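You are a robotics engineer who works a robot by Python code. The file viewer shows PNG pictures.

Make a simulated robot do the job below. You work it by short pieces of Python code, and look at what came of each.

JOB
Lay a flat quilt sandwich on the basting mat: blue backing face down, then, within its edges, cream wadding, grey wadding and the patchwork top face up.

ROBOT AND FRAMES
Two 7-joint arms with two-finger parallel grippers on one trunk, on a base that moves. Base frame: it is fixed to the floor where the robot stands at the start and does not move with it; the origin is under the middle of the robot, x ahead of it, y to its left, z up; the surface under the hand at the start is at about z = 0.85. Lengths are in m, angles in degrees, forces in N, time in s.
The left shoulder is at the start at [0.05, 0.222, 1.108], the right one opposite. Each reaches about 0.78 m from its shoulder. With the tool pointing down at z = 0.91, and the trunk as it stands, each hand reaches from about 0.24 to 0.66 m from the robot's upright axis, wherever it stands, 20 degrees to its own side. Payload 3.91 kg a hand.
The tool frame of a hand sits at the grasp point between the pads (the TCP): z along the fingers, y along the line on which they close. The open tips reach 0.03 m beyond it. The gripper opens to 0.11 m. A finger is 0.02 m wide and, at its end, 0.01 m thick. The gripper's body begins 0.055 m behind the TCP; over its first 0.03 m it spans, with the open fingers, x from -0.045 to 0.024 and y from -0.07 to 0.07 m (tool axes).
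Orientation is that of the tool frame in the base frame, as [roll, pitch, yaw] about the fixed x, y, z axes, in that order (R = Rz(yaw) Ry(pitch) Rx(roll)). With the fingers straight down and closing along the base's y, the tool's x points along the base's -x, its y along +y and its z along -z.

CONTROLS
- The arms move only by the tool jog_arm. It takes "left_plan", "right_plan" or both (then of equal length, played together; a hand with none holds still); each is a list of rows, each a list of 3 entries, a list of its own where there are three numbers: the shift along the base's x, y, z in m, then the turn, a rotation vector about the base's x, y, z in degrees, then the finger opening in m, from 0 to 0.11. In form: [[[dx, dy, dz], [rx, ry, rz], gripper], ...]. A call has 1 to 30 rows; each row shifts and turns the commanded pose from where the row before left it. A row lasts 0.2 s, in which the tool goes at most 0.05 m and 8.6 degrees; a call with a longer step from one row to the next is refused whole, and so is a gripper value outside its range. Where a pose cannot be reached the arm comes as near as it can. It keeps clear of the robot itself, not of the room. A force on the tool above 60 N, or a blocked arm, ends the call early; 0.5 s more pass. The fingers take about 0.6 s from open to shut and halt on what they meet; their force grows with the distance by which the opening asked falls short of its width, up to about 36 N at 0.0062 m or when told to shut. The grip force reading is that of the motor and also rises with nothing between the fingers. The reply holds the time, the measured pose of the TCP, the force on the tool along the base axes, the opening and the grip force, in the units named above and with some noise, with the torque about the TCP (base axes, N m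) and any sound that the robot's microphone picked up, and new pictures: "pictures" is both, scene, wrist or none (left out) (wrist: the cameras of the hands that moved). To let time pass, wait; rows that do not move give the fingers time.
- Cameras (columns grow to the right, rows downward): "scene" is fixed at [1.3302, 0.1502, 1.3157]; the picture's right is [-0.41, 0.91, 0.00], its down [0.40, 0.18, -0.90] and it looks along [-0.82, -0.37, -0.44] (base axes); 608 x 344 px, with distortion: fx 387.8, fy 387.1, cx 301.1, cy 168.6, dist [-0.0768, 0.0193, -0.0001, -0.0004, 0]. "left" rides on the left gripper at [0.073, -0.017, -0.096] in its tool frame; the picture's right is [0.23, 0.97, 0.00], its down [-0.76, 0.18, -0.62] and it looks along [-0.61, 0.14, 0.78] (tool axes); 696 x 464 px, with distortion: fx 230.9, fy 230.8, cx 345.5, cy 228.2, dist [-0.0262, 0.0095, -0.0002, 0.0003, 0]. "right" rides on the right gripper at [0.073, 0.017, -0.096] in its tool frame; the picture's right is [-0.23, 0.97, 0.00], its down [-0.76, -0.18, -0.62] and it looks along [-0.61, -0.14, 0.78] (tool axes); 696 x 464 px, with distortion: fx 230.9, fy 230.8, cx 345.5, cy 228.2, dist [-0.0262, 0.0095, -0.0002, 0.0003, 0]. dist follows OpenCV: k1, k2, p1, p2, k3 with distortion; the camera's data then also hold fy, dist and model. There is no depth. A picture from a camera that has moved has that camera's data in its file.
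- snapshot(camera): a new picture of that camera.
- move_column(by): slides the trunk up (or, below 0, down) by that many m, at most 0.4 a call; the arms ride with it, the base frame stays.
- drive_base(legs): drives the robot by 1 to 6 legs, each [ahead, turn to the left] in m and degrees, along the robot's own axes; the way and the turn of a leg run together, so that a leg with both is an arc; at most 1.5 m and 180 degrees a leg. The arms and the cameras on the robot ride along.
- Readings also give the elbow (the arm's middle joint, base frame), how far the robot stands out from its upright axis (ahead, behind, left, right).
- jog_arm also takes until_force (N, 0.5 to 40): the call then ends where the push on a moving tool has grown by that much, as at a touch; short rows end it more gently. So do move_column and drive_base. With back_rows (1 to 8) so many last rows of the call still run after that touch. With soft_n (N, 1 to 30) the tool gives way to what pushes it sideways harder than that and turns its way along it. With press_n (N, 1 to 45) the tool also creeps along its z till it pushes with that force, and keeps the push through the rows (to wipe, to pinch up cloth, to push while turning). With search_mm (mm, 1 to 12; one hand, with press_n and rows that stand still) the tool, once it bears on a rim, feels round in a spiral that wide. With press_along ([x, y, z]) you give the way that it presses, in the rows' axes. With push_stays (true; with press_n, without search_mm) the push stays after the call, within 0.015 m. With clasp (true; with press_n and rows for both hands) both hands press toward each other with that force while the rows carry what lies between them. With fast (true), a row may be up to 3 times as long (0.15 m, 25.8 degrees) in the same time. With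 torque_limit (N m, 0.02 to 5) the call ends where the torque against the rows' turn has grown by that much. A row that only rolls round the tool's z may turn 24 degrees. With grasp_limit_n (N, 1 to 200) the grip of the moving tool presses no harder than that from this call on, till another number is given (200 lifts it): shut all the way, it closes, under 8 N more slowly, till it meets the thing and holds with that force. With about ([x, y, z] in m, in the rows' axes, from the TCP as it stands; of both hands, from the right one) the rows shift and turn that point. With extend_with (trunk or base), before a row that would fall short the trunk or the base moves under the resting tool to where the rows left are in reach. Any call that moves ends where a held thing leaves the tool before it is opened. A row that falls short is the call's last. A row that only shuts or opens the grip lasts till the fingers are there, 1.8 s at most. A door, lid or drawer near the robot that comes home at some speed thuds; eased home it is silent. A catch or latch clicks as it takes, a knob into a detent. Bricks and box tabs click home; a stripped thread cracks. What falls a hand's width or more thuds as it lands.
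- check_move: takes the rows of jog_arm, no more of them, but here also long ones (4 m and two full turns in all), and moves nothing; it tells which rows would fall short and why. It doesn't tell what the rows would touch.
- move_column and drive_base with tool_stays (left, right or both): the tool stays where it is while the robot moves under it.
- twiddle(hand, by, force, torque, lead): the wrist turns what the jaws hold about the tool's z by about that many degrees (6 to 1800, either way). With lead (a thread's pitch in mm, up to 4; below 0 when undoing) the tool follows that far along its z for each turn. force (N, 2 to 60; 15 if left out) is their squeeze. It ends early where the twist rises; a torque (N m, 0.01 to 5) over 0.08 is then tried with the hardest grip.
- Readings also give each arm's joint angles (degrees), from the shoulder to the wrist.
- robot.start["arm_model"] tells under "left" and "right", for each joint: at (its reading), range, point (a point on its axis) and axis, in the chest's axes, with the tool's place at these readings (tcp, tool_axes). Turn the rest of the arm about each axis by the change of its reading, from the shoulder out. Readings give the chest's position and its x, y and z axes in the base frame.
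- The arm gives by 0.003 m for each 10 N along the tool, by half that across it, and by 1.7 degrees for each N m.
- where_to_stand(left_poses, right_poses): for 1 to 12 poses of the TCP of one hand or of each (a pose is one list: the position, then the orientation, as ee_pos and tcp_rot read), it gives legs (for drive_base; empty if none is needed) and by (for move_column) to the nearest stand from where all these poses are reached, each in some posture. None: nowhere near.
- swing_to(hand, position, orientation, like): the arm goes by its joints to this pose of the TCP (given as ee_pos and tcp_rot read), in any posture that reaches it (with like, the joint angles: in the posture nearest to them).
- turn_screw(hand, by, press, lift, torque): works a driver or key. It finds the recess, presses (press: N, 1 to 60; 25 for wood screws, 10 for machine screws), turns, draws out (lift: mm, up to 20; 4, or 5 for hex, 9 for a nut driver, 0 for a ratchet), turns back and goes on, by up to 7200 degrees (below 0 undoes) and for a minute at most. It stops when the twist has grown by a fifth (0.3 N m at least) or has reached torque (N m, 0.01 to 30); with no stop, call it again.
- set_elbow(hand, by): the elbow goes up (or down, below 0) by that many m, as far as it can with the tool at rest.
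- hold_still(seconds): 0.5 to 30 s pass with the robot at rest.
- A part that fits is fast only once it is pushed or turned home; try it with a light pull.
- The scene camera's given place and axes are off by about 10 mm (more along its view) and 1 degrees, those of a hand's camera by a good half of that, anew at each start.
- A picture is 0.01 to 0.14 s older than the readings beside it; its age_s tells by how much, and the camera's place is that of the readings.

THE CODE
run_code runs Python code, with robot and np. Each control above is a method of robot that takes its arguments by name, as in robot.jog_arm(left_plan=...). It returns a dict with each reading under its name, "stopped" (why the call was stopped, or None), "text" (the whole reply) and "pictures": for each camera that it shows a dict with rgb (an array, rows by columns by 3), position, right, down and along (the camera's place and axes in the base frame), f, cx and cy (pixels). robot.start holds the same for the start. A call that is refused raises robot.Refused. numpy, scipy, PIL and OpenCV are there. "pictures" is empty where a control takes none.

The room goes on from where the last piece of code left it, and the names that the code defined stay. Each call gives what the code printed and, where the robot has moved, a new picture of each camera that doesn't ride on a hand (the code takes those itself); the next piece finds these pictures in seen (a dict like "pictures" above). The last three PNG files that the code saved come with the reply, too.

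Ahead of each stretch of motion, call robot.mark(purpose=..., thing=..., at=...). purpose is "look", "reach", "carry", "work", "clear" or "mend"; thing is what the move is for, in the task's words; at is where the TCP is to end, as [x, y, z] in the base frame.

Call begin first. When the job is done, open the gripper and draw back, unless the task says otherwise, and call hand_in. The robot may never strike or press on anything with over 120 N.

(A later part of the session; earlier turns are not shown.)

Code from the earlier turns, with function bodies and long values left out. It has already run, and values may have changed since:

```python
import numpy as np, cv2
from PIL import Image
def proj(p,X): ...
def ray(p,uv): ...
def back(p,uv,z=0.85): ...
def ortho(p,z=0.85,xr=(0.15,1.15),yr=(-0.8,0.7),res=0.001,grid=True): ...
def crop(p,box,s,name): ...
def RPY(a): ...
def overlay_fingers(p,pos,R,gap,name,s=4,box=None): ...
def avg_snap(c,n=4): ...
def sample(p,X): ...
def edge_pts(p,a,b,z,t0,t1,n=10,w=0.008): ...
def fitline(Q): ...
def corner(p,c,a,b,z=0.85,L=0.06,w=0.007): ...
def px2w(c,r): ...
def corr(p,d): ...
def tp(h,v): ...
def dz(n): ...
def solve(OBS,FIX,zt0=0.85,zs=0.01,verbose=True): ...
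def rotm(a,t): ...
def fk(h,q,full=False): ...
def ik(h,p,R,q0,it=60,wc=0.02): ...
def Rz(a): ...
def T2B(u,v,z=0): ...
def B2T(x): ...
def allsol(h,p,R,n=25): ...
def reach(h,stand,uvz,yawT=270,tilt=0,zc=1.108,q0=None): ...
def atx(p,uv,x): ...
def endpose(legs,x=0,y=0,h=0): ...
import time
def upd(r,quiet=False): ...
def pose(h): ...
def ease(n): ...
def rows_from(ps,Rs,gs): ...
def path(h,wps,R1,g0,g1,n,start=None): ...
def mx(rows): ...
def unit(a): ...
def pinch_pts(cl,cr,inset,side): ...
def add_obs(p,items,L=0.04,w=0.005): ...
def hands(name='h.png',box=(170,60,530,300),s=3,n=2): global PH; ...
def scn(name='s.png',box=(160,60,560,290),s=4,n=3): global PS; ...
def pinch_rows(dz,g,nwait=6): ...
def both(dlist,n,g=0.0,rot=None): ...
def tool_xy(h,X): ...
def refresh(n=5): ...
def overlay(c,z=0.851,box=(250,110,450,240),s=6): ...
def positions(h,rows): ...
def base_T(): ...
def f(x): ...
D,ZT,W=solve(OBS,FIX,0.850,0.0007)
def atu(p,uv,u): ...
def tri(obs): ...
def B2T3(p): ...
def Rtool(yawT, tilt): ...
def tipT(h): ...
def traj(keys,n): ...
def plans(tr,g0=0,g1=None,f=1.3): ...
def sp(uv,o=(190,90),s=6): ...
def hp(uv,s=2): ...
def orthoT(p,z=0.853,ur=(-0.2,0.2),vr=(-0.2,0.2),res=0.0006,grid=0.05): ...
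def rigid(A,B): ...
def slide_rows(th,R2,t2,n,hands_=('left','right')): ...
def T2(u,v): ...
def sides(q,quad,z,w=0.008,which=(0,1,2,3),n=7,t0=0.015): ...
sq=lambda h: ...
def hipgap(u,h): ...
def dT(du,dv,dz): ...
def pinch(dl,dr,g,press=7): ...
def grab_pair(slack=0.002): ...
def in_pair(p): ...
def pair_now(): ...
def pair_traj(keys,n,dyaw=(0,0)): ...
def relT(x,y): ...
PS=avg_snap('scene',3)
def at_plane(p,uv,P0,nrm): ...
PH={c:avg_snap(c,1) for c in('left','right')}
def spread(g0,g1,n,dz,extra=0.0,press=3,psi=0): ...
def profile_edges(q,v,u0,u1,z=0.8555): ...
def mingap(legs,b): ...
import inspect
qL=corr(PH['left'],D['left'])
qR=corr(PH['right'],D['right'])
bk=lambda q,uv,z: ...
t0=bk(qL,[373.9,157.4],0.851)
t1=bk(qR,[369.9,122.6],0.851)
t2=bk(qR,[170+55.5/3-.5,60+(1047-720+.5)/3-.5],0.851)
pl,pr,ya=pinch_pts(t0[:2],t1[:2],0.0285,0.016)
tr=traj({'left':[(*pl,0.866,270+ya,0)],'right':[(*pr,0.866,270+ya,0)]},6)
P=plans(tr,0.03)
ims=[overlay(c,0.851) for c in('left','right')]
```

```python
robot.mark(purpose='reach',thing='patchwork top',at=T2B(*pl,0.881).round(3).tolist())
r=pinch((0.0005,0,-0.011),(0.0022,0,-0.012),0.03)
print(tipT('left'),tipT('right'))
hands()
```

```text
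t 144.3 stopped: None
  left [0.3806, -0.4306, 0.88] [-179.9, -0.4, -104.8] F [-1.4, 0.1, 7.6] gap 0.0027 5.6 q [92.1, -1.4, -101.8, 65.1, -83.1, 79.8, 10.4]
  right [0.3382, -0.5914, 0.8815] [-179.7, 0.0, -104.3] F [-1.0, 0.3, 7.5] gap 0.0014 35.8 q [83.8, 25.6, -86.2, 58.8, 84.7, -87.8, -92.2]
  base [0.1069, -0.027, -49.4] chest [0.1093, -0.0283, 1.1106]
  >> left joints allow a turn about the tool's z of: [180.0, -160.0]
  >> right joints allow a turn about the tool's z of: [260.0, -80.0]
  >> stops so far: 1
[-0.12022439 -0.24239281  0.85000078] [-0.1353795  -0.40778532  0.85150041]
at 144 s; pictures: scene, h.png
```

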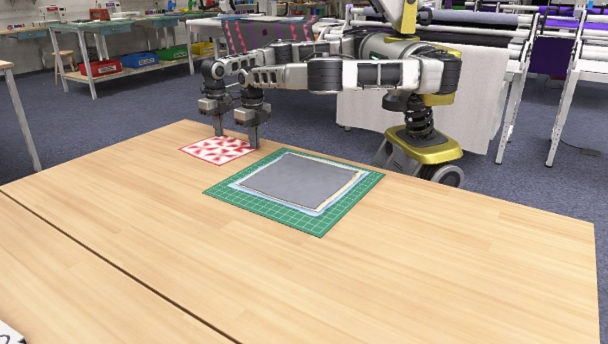

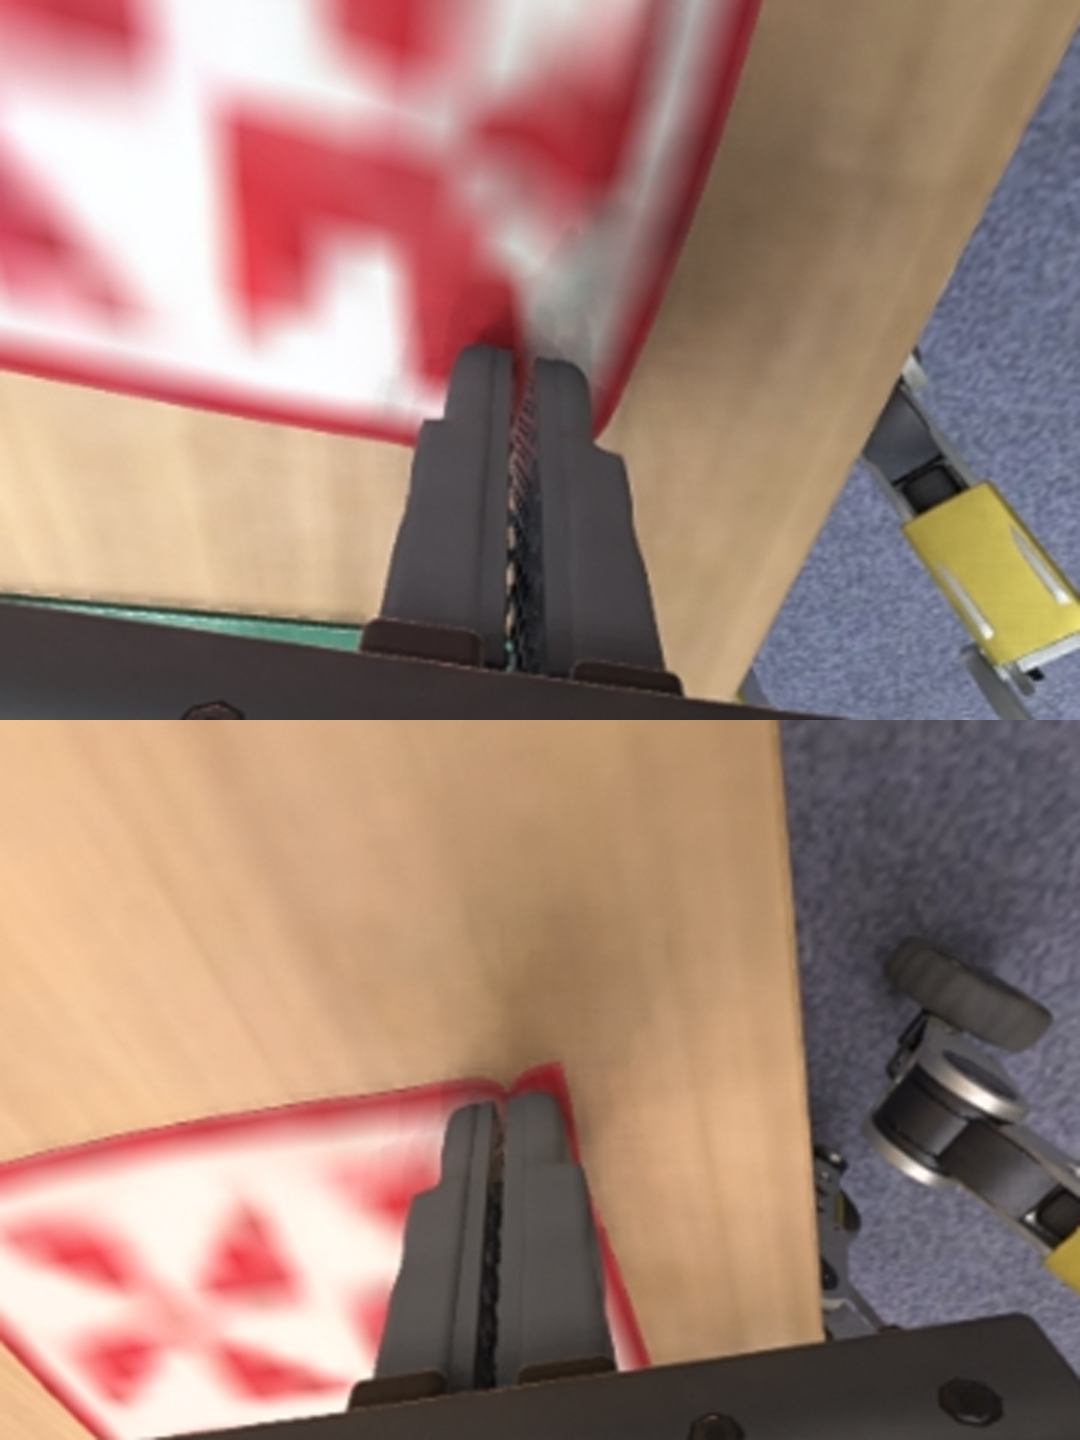

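```python
grab_pair(0.001)
b=base_T();print(b)
for t in (20,25,30,35,38):
    m,e=mingap([[0,t]],b);print(t,round(m,3),np.round(e,3))
for h,v in(('left',0.083),('right',-0.083)):
    for hd in(-15,-10,-3):
        print(h,hd,[reach(h,(b[0],b[1],hd),(u,v,z),270) for u,z in((0.09,1.04),(0.06,1.0),(-0.07,0.866))])
```

```text
{'s': np.float64(0.16508539814287396), 'psi': np.float64(-5.235461782391588), 'c': array([-0.12780194, -0.32508906,  0.85075059]), 'now': array([-0.12780194, -0.32508906,  0.85075059, -5.23546178,  0.        ])}
(np.float64(-0.456816759440559), np.float64(0.1107119093507354), -39.9)
20 0.069 [ -0.457   0.111 -19.9  ]
25 0.069 [ -0.457   0.111 -14.9  ]
30 0.069 [-0.457  0.111 -9.9  ]
35 0.069 [-0.457  0.111 -4.9  ]
38 0.069 [-0.457  0.111 -1.9  ]
left -15 [(array([ 111.0919397 ,   19.76649629, -102.74581552,   66.43091555,
        -69.77381775,   93.19123612,  -29.9898775 ]), np.float64(2.1473233250675806e-16), np.float64(21.808763876665935)), (array([ 107.68714278,   24.02668335, -101.70237351,   78.84827743,
        -73.36918782,   89.0286853 ,  -21.97559731]), np.float64(1.0083549538144913e-16), np.float64(25.971314696991556)), (array([  90.99036489,   29.2118267 , -101.22475414,  110.56126786,
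        -92.98944469,   79.64783853,    6.53794718]), np.float64(2.578693197062368e-16), np.float64(33.43873214463447))]
left -10 [(array([ 109.82999382,   11.06180059, -101.94796589,   58.19851537,
        -69.34927914,   93.67926914,  -34.23969792]), np.float64(3.059588696368653e-16), np.float64(21.32073086346736)), (array([ 106.93733824,   15.93588664, -101.36915163,   71.98909836,
        -72.51458806,   88.96713152,  -25.729312  ]), np.float64(1.8464943133885683e-16), np.float64(26.032868478737527)), (array([  91.54091777,   22.50105332, -101.6369683 ,  105.6976521 ,
        -91.62859984,   78.9860634 ,    3.21110719]), np.float64(1.8317297825180452e-16), np.float64(36.0139365990737))]
left -3 [(array([107.66546776,  -2.07858939, -99.73553392,  43.98116226,
       -70.37354862,  95.67562968, -41.47100581]), np.float64(3.484258122163283e-16), np.float64(19.324370315529194)), (array([ 105.62695193,    4.4084341 , -100.30744362,   61.21864723,
        -72.03189237,   89.78522472,  -31.63367102]), np.float64(1.0565851186840253e-16), np.float64(25.214775276724808)), (array([  91.80777583,   13.38294199, -101.75218098,   98.74500823,
        -89.97249441,   78.53777599,   -1.81923142]), np.float64(2.0982806737878637e-16), np.float64(36.382941993499124))]
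right -15 [(array([ 102.95071878,   -0.68287741,  -89.85900451,   35.30758914,
         97.5732632 , -100.53729487,  -68.29652378]), np.float64(1.4742823091364543e-14), np.float64(14.462705128317467)), (array([100.95979364,   9.59431357, -93.31139554,  57.17899066,
        99.87934775, -94.62905254, -57.33089949]), np.float64(4.2067640739650655e-16), np.float64(20.370947456048825)), (array([ 86.94845725,  29.85401811, -96.02234681, 101.7037781 ,
        85.85273111, -83.17066682, -32.76619466]), np.float64(2.262121079755017e-16), np.float64(31.829333176844926))]
right -10 [(array([104.53412307,  10.41523959, -93.36741646,  48.25730841,
       101.19201091, -98.96696798, -61.70231644]), np.float64(3.4123402820534394e-16), np.float64(16.03303201624594)), (array([102.05231747,  18.50673594, -94.75809566,  65.66276307,
       100.7755834 , -93.90121622, -52.9546136 ]), np.float64(3.838605693282631e-16), np.float64(21.098783780724773)), (array([ 86.4008769 ,  37.099035  , -95.53831142, 106.84198571,
        84.991351  , -83.47433255, -29.83513246]), np.float64(2.338863480311631e-16), np.float64(31.52566744984871))]
right -3 [(array([106.63999794,  23.76979866, -96.12860252,  61.49674654,
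       103.08218407, -97.82736085, -55.19537927]), np.float64(4.2214172120263066e-16), np.float64(17.172639154007356)), (array([103.50273512,  30.49905245, -96.14842687,  75.91298621,
       101.07596929, -93.57735836, -47.86775895]), np.float64(1.326375640478384e-16), np.float64(21.42264164079343)), (array([ 84.9219401 ,  47.51826828, -94.17047491, 113.73589922,
        83.64760369, -84.15975195, -26.33563006]), np.float64(1.8256499050003875e-16), np.float64(30.264100781127198))]
at 144 s; pictures: none, as the robot has not moved
```

```python
tr=pair_traj([(-0.123,-0.325,0.885,-5.3,1),(-0.098,-0.32,0.97,-12,8),(-0.073,-0.296,1.05,-35,15)],14)
P=plans(tr,0);print(robot.check_move(**P)['text'][:300],mx(P['left_plan']),mx(P['right_plan']))
robot.mark(purpose='carry',thing='patchwork top',at=T2B(-0.071,0,0.896).round(3).tolist())
r=upd(robot.jog_arm(**P))
print(pair_now())
hands(box=(100,0,600,400),s=2); scn(box=(150,40,410,220),s=6)
```

```text
every row is in reach (np.float64(0.02), np.float64(4.96)) (np.float64(0.0196), np.float64(4.96))
t 147.6 stopped: None
  left [0.4697, -0.4273, 1.0768] [-165.1, 0.3, -134.1] F [0.1, -0.8, -0.1] gap 0.0013 36.3 q [111.8, 7.9, -93.6, 66.2, -83.5, 91.7, -26.9]
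  right [0.3552, -0.5446, 1.0744] [-165.4, 0.3, -134.7] F [0.2, 0.4, -0.5] gap 0.0013 35.7 q [102.0, 28.7, -79.0, 76.3, 86.4, -97.9, -47.5]
  base [0.1069, -0.027, -49.4] chest [0.1095, -0.0278, 1.1051]
  >> left joints allow a turn about the tool's z of: [140.0, -200.0]
  >> right joints allow a turn about the tool's z of: [220.0, -120.0]
  >> stops so far: 1
[ -0.0733572   -0.29575867   1.04658912 -34.86049438  14.75019161]
at 149 s; pictures: scene, h.png, s.png
```

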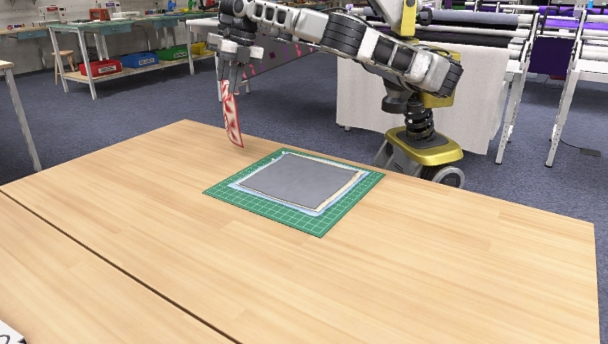

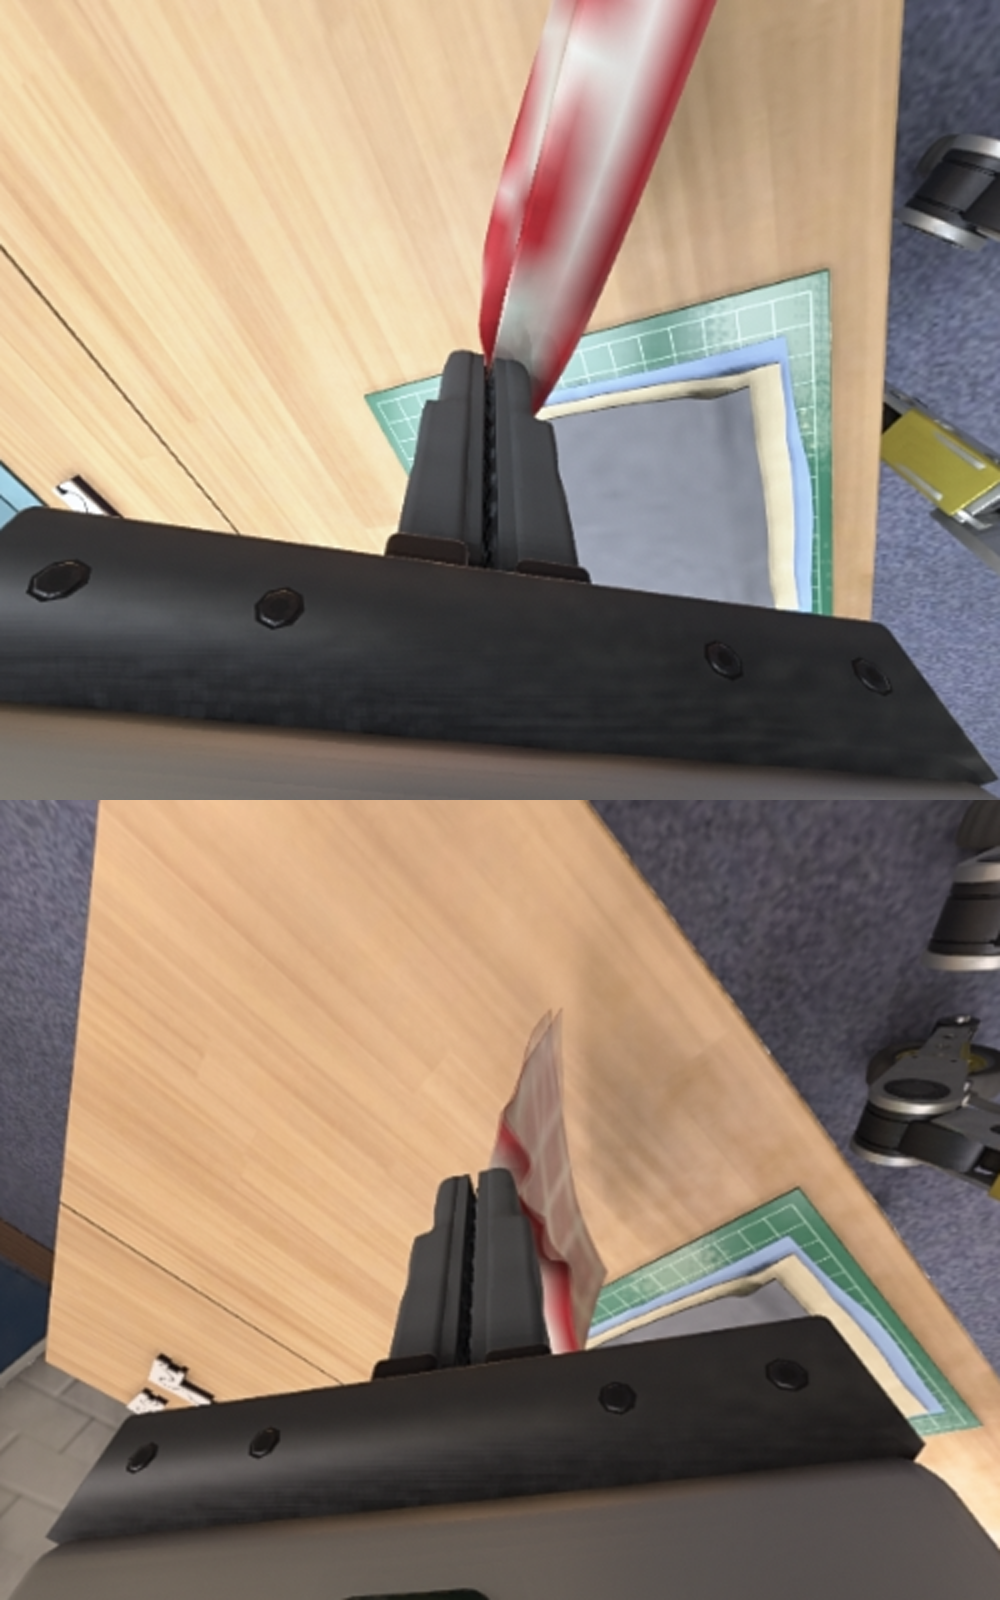

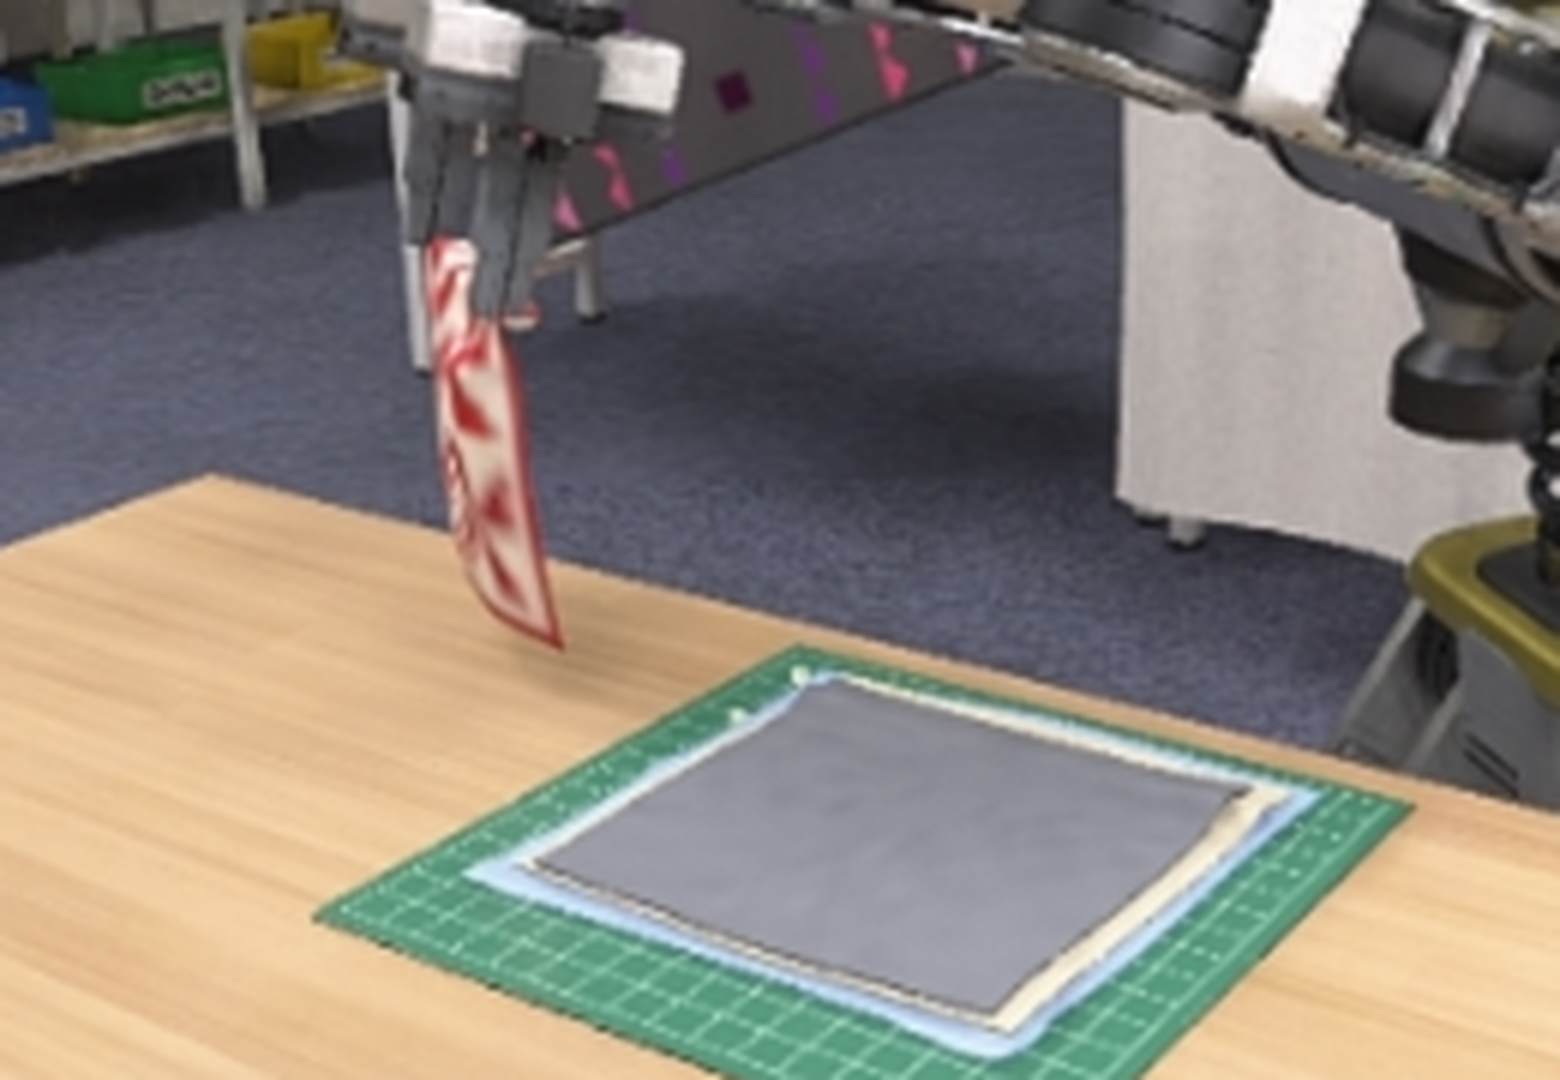

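```python
r=upd(robot.drive_base(legs=[[0,35]]))
print(pair_now(),base_T())
time.sleep(2.0)
hands(box=(100,0,600,400),s=2,n=1); scn(box=(190,50,410,250),s=6,n=1)
```

```text
t 154.2 stopped: None
  left [0.6342, -0.1465, 1.0777] [-164.9, 0.3, -99.1] F [0.2, -1.0, -0.5] gap 0.0013 35.6 q [111.8, 7.9, -93.6, 66.3, -83.5, 91.8, -26.9]
  right [0.6073, -0.3084, 1.0746] [-165.3, 0.2, -99.5] F [-0.1, 0.9, -0.2] gap 0.0013 35.6 q [101.9, 28.8, -79.0, 76.3, 86.4, -97.9, -47.5]
  base [0.1066, -0.025, -14.1] chest [0.1094, -0.0281, 1.1051]
  >> stops so far: 1
[ 9.07832017e-02 -2.02557569e-03  1.04715918e+00 -3.84579093e-03
  1.48989690e+01] (np.float64(-0.45744274033274146), np.float64(0.11263496627205165), -4.6)
at 158 s; pictures: scene, h.png, s.png
```

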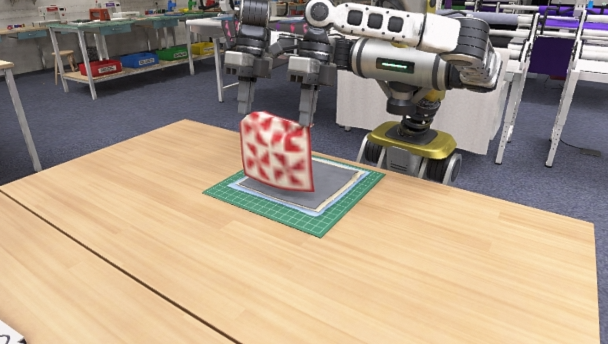

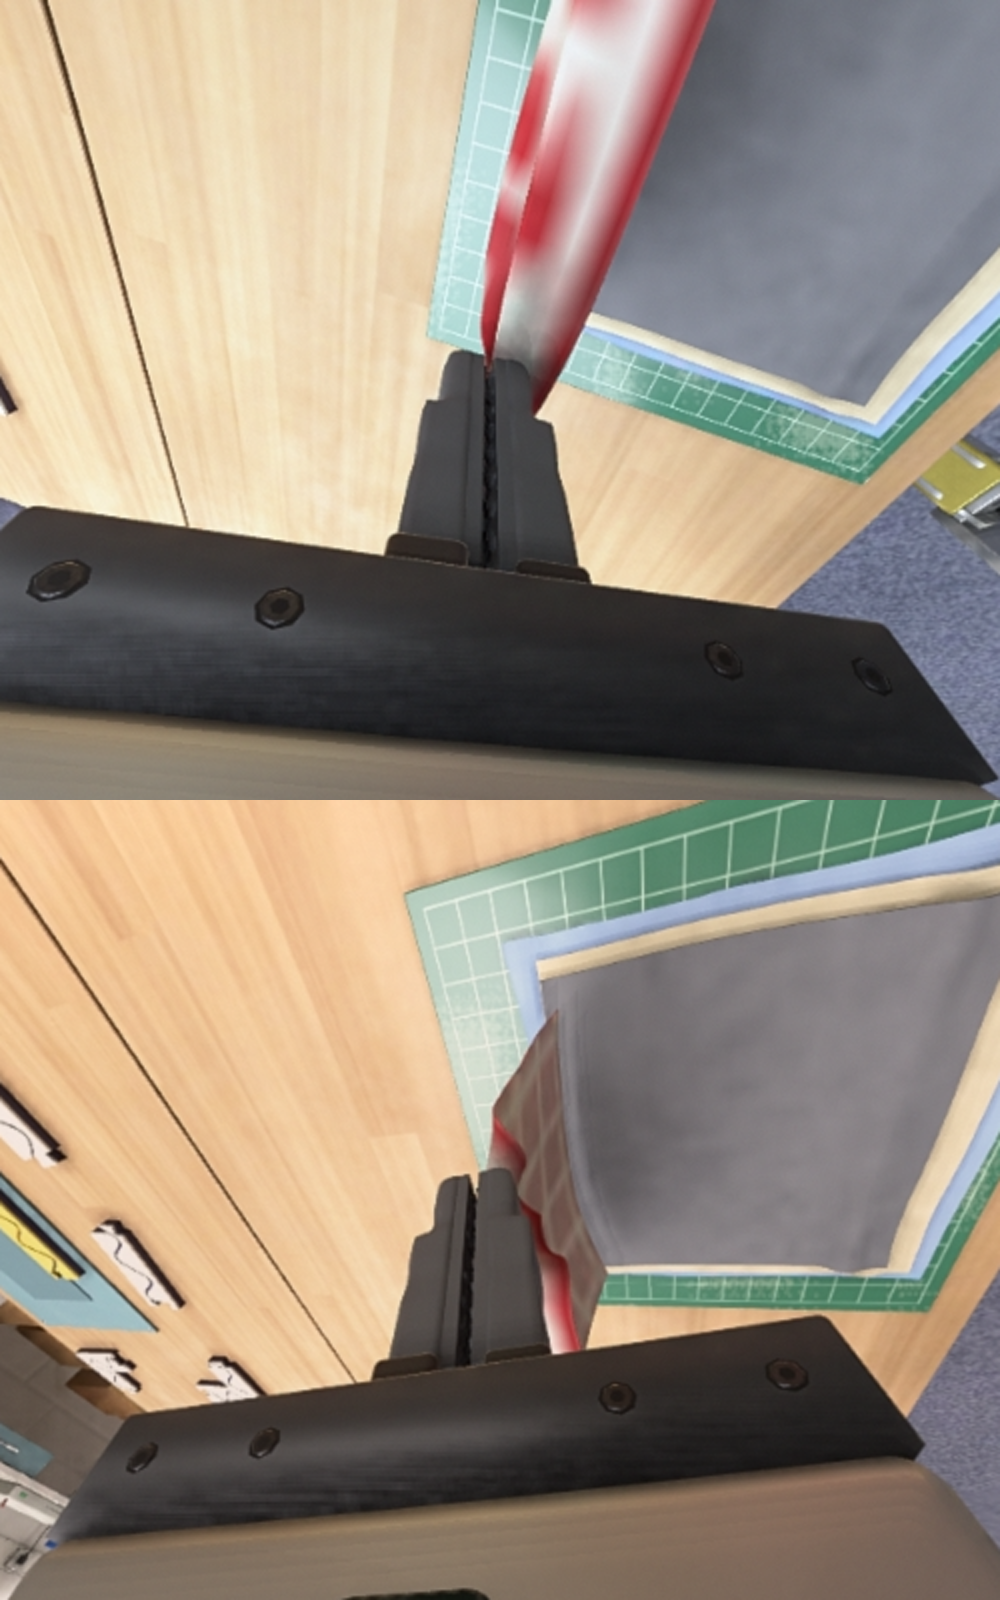

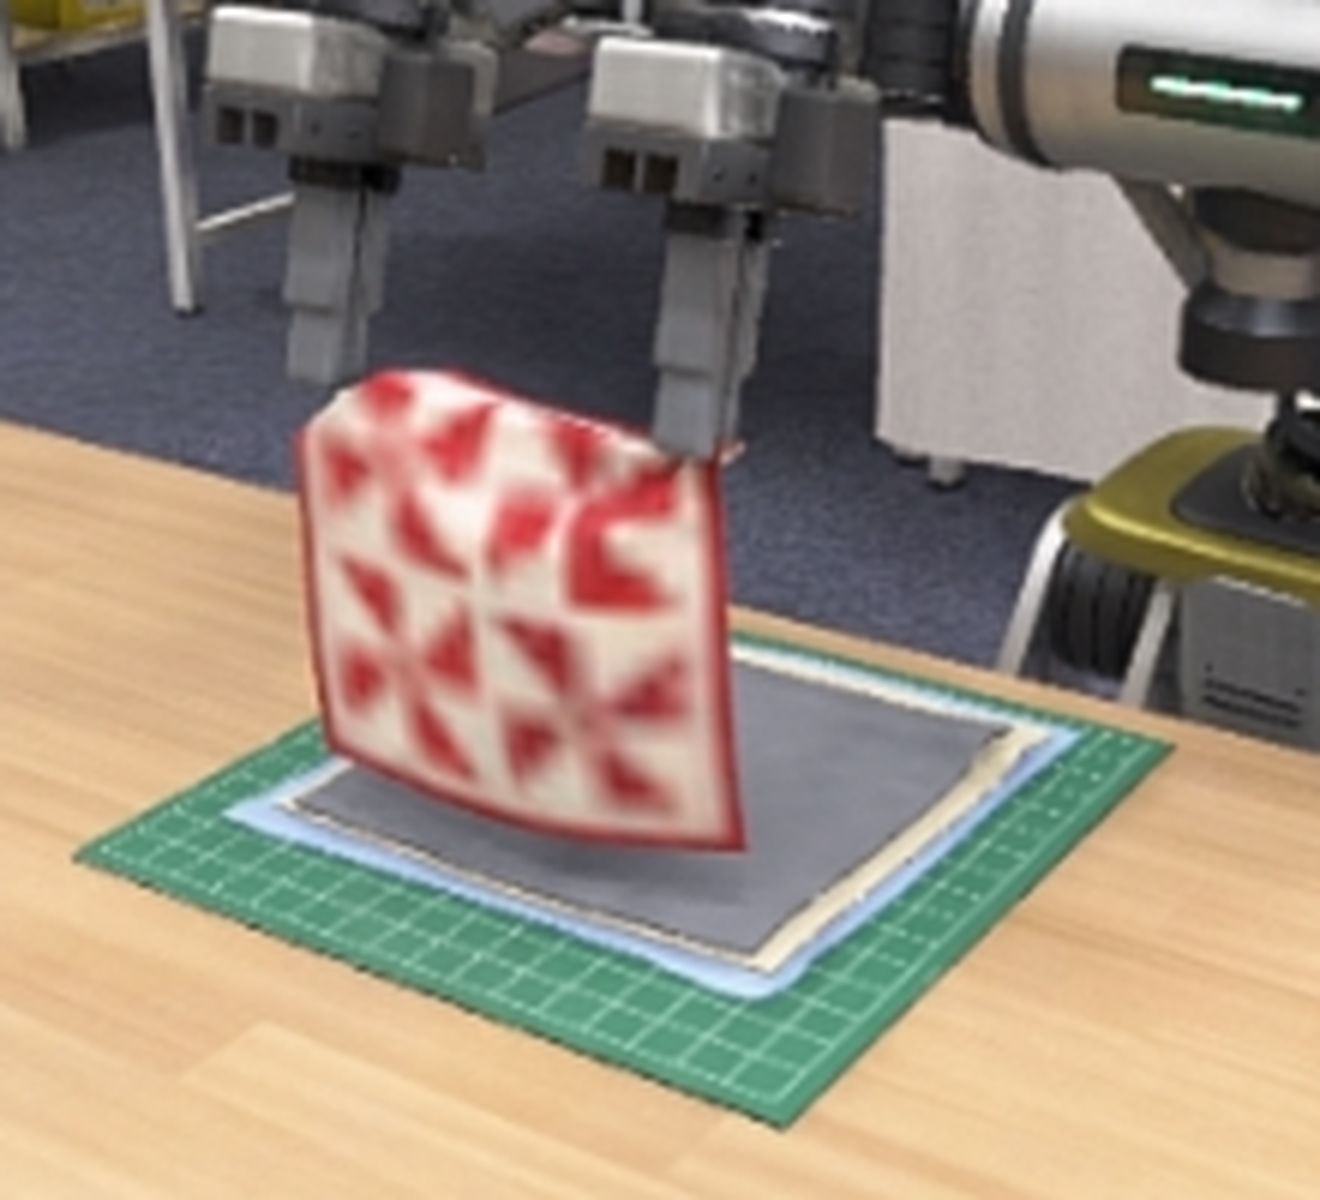

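```python
print(D.keys())
hands(box=(300,60,460,300),s=4,n=2); scn(box=(225,90,335,205),s=10,n=3)
```

```text
dict_keys(['scene', 'left', 'right'])
at 162 s; pictures: h.png, s.png
```

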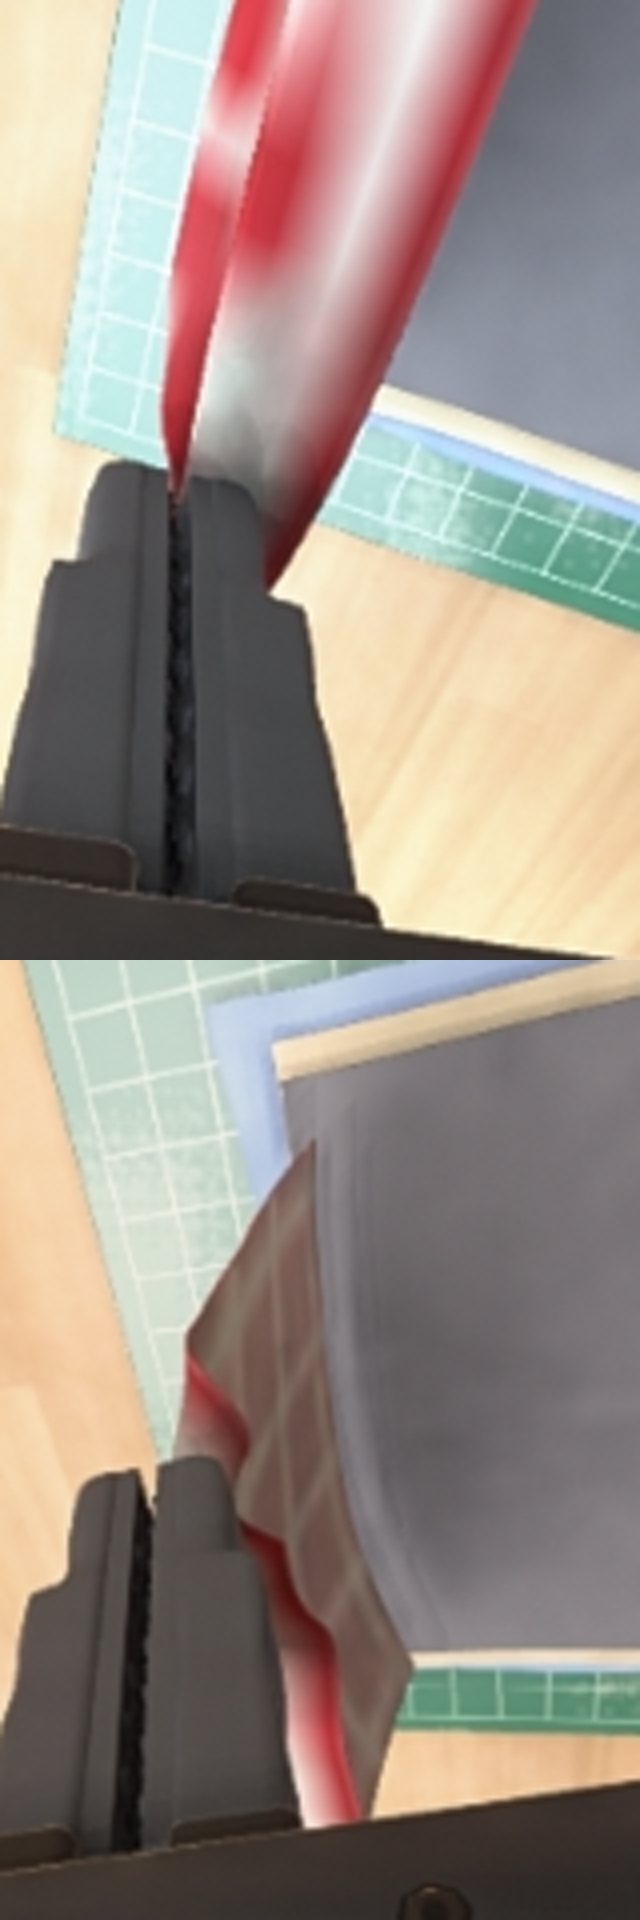

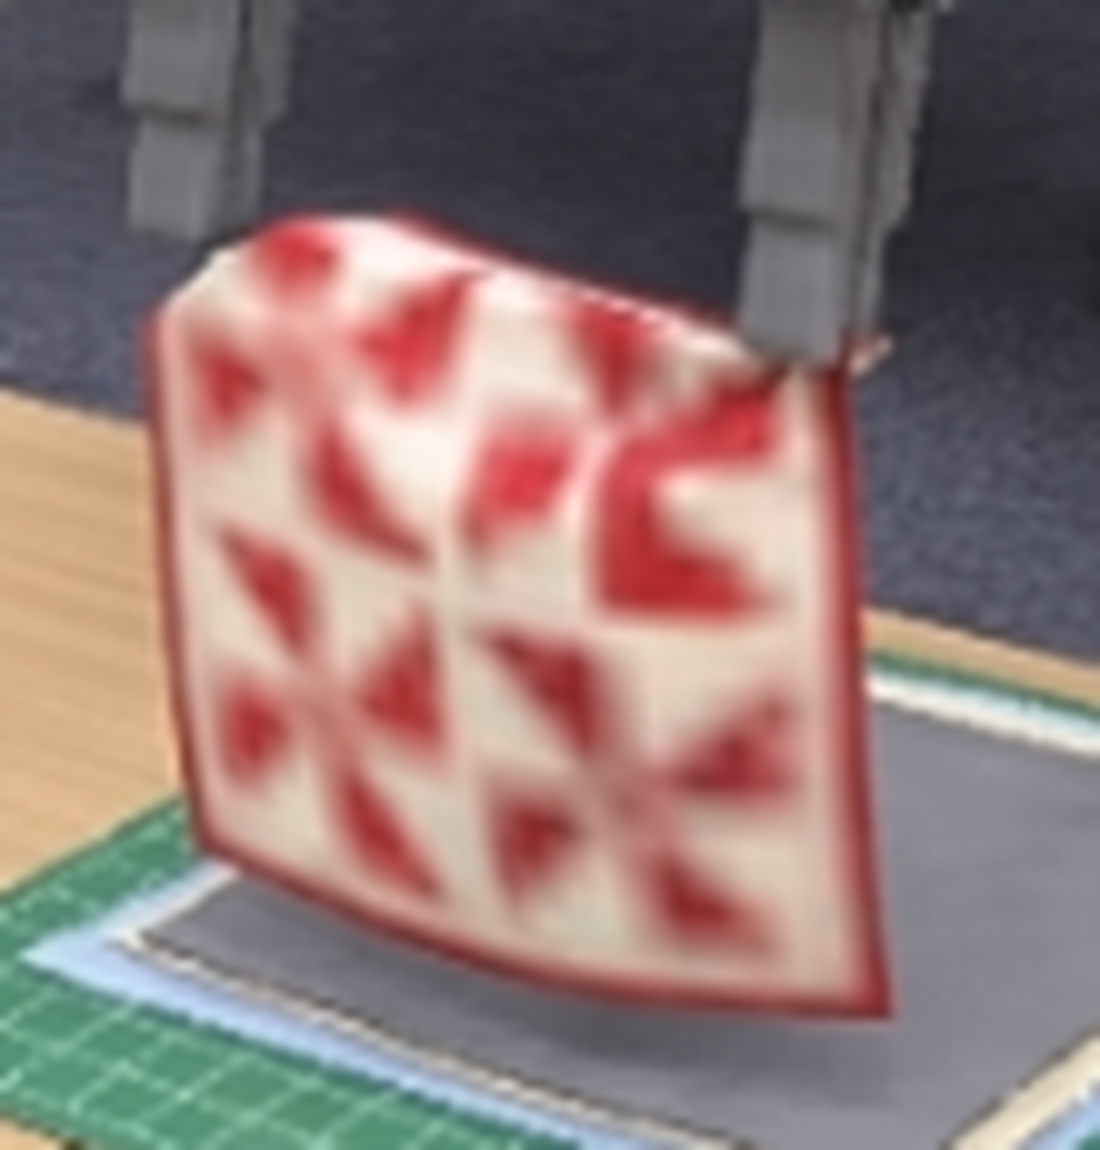

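```python
qS=corr(PS,D['scene']);qR=corr(PH['right'],D['right']);qL=corr(PH['left'],D['left'])
S=lambda x,y:sp((x,y),(225,90),10); Hr=lambda x,y:sp((x,y-960),(300,60),4)
def T3(a,b):
    X=tri([(qS,a),(qR,b)]); return B2T3(X).round(4), np.linalg.norm(proj(qS,X[None])[0]-a).round(2), np.linalg.norm(proj(qR,X[None])[0]-b).round(2)
print('hem R',T3(S(195,850),Hr(313,1138)))
print('hem L',T3(S(893,1020),Hr(413,1663)))
print('upper R',T3(S(145,330),Hr(187,1340)))
print(tipT('left'),tipT('right'))
for h in('left','right'):
    p,R=pose(h);print(h,(proj(qS,np.array([p+R@[dx,0,0.03] for dx in(-.01,0,.01)]))-(225,90)+.5)*10)
hands(box=(310,120,430,260),s=7,n=3)
Image.fromarray(np.hstack([cv2.resize(PH[c]['rgb'][110:260,310:430],None,fx=7,fy=7,interpolation=cv2.INTER_CUBIC) for c in('left','right')])).save('h.png')
scn(box=(230,95,280,135),s=24,n=6)
```

```text
hem R (array([ 0.0875, -0.0996,  0.883 ]), np.float64(0.05), np.float64(0.11))
hem L (array([0.073 , 0.0935, 0.8876]), np.float64(0.17), np.float64(0.25))
upper R (array([ 0.0897, -0.1015,  1.019 ]), np.float64(0.19), np.float64(0.64))
[0.09078871 0.08008659 1.04873622] [ 0.09077769 -0.08413775  1.04558214]
left [[841.62263992 364.11525353]
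 [800.09487363 355.33144134]
 [759.07763494 346.6635714 ]]
right [[223.82689531 242.02807246]
 [190.05988197 234.74048679]
 [156.69414203 227.54452964]]
at 167 s; pictures: h.png, s.png
```

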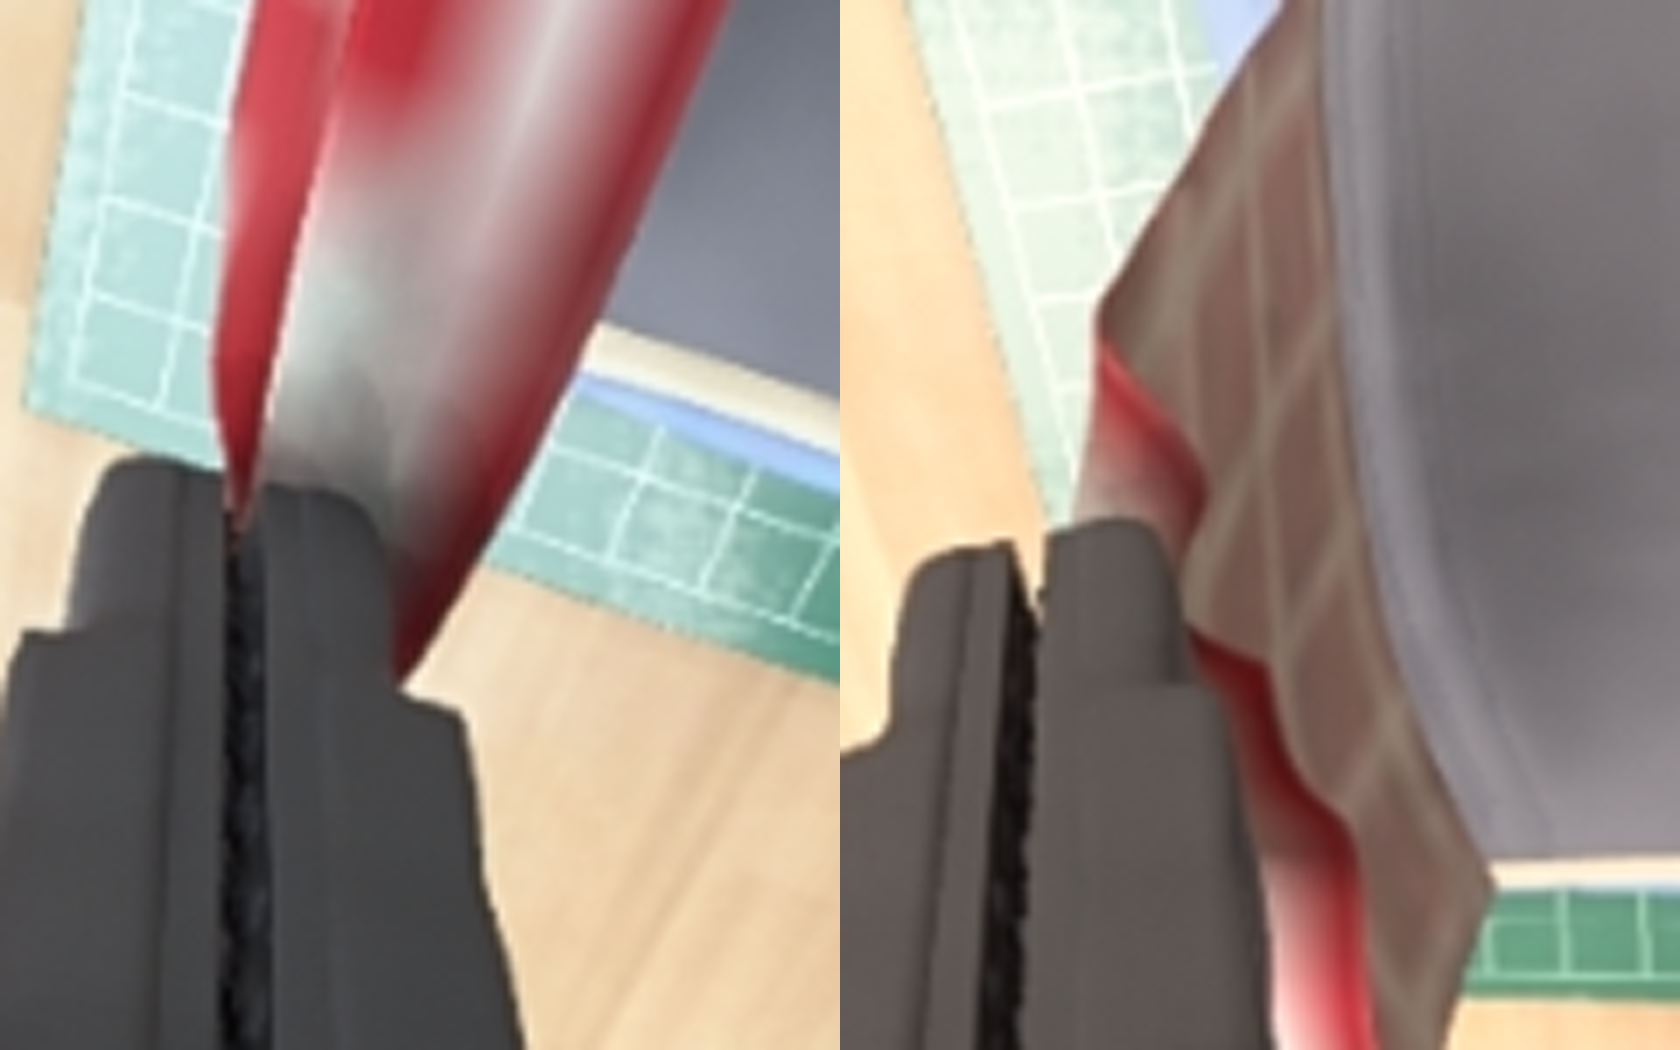

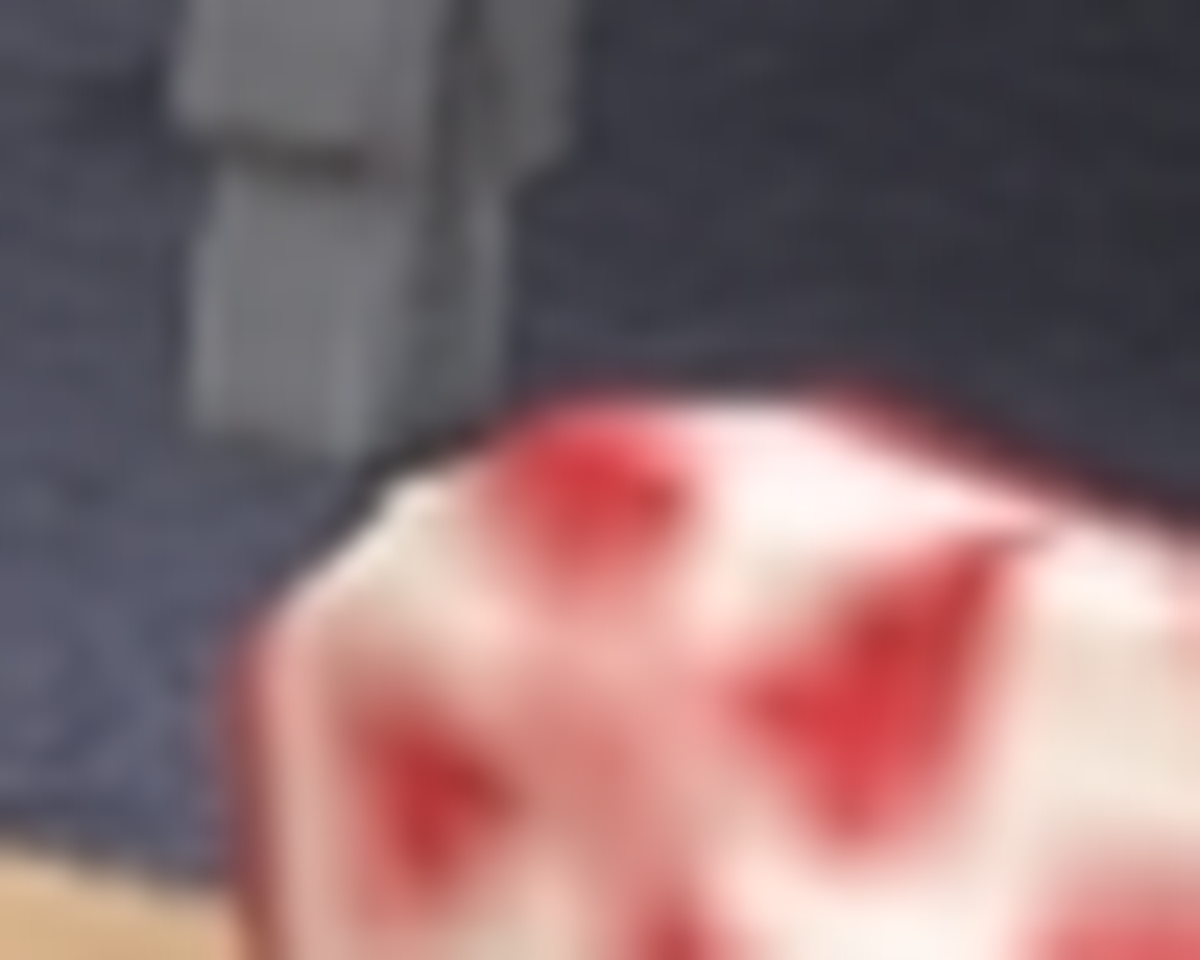

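```python
qS=corr(PS,D['scene']);qR=corr(PH['right'],D['right']);qL=corr(PH['left'],D['left'])
o=np.hstack([orthoT(q,0.859,(-0.18,0.18),(-0.18,0.18),0.0005) for q in(qL,qR)])
Image.fromarray(o).save('o.png')
```

```text
at 167 s; pictures: o.png
```

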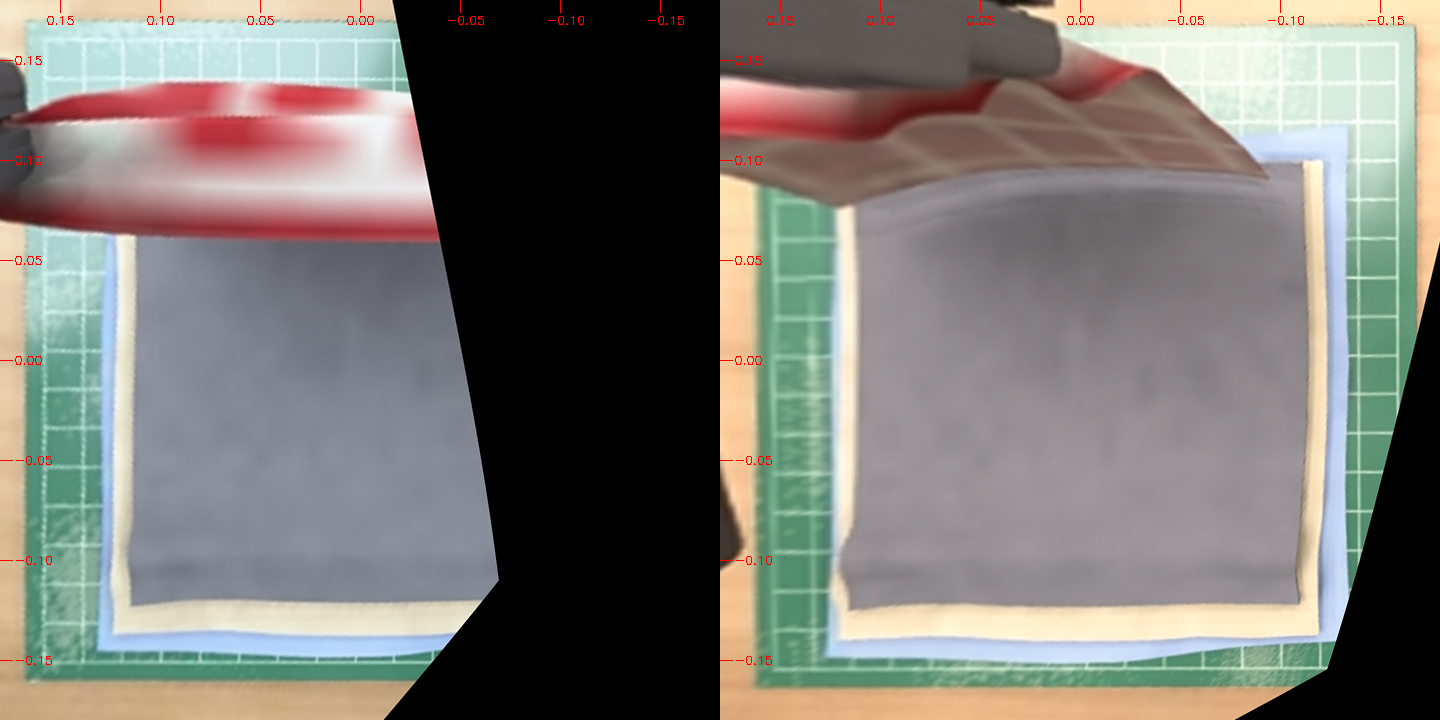

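```python
keys=[(0.087,0.002,1.026,0,15),(0.052,0.002,1.008,0,17),(0.002,0.002,0.981,0,18),(-0.036,0.002,0.942,0,15),(-0.060,0.002,0.903,0,8)]
tr=pair_traj(keys,18)
P=plans(tr,0);print(robot.check_move(**P)['text'][:300],mx(P['left_plan']),mx(P['right_plan']))
robot.mark(purpose='carry',thing='patchwork top',at=T2B(-0.075,0.002,0.896).round(3).tolist())
r=upd(robot.jog_arm(**P))
print(pair_now())
hands(box=(100,0,600,400),s=2); scn(box=(210,100,390,240),s=8)
```

```text
every row is in reach (np.float64(0.0161), np.float64(1.98)) (np.float64(0.0159), np.float64(1.98))
t 173.8 stopped: None
  left [0.4892, -0.1179, 0.9325] [-172.1, 0.1, -99.4] F [0.2, -0.7, 0.7] gap 0.0013 35.9 q [101.9, 16.7, -99.2, 106.4, -88.5, 81.9, 4.0]
  right [0.4637, -0.2818, 0.9331] [-172.0, -0.1, -99.5] F [-0.2, 0.4, 0.3] gap 0.0013 36.1 q [88.1, 46.8, -84.3, 118.3, 83.6, -91.3, -23.6]
  base [0.1066, -0.0249, -14.1] chest [0.1095, -0.0286, 1.1034]
  >> left joints allow a turn about the tool's z of: [170.0, -170.0]
  >> right joints allow a turn about the tool's z of: [200.0, -140.0]
  >> stops so far: 1
[-5.96572204e-02  1.22939044e-03  9.03088382e-01  6.74162331e-01
  7.94945735e+00]
at 176 s; pictures: scene, h.png, s.png
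```

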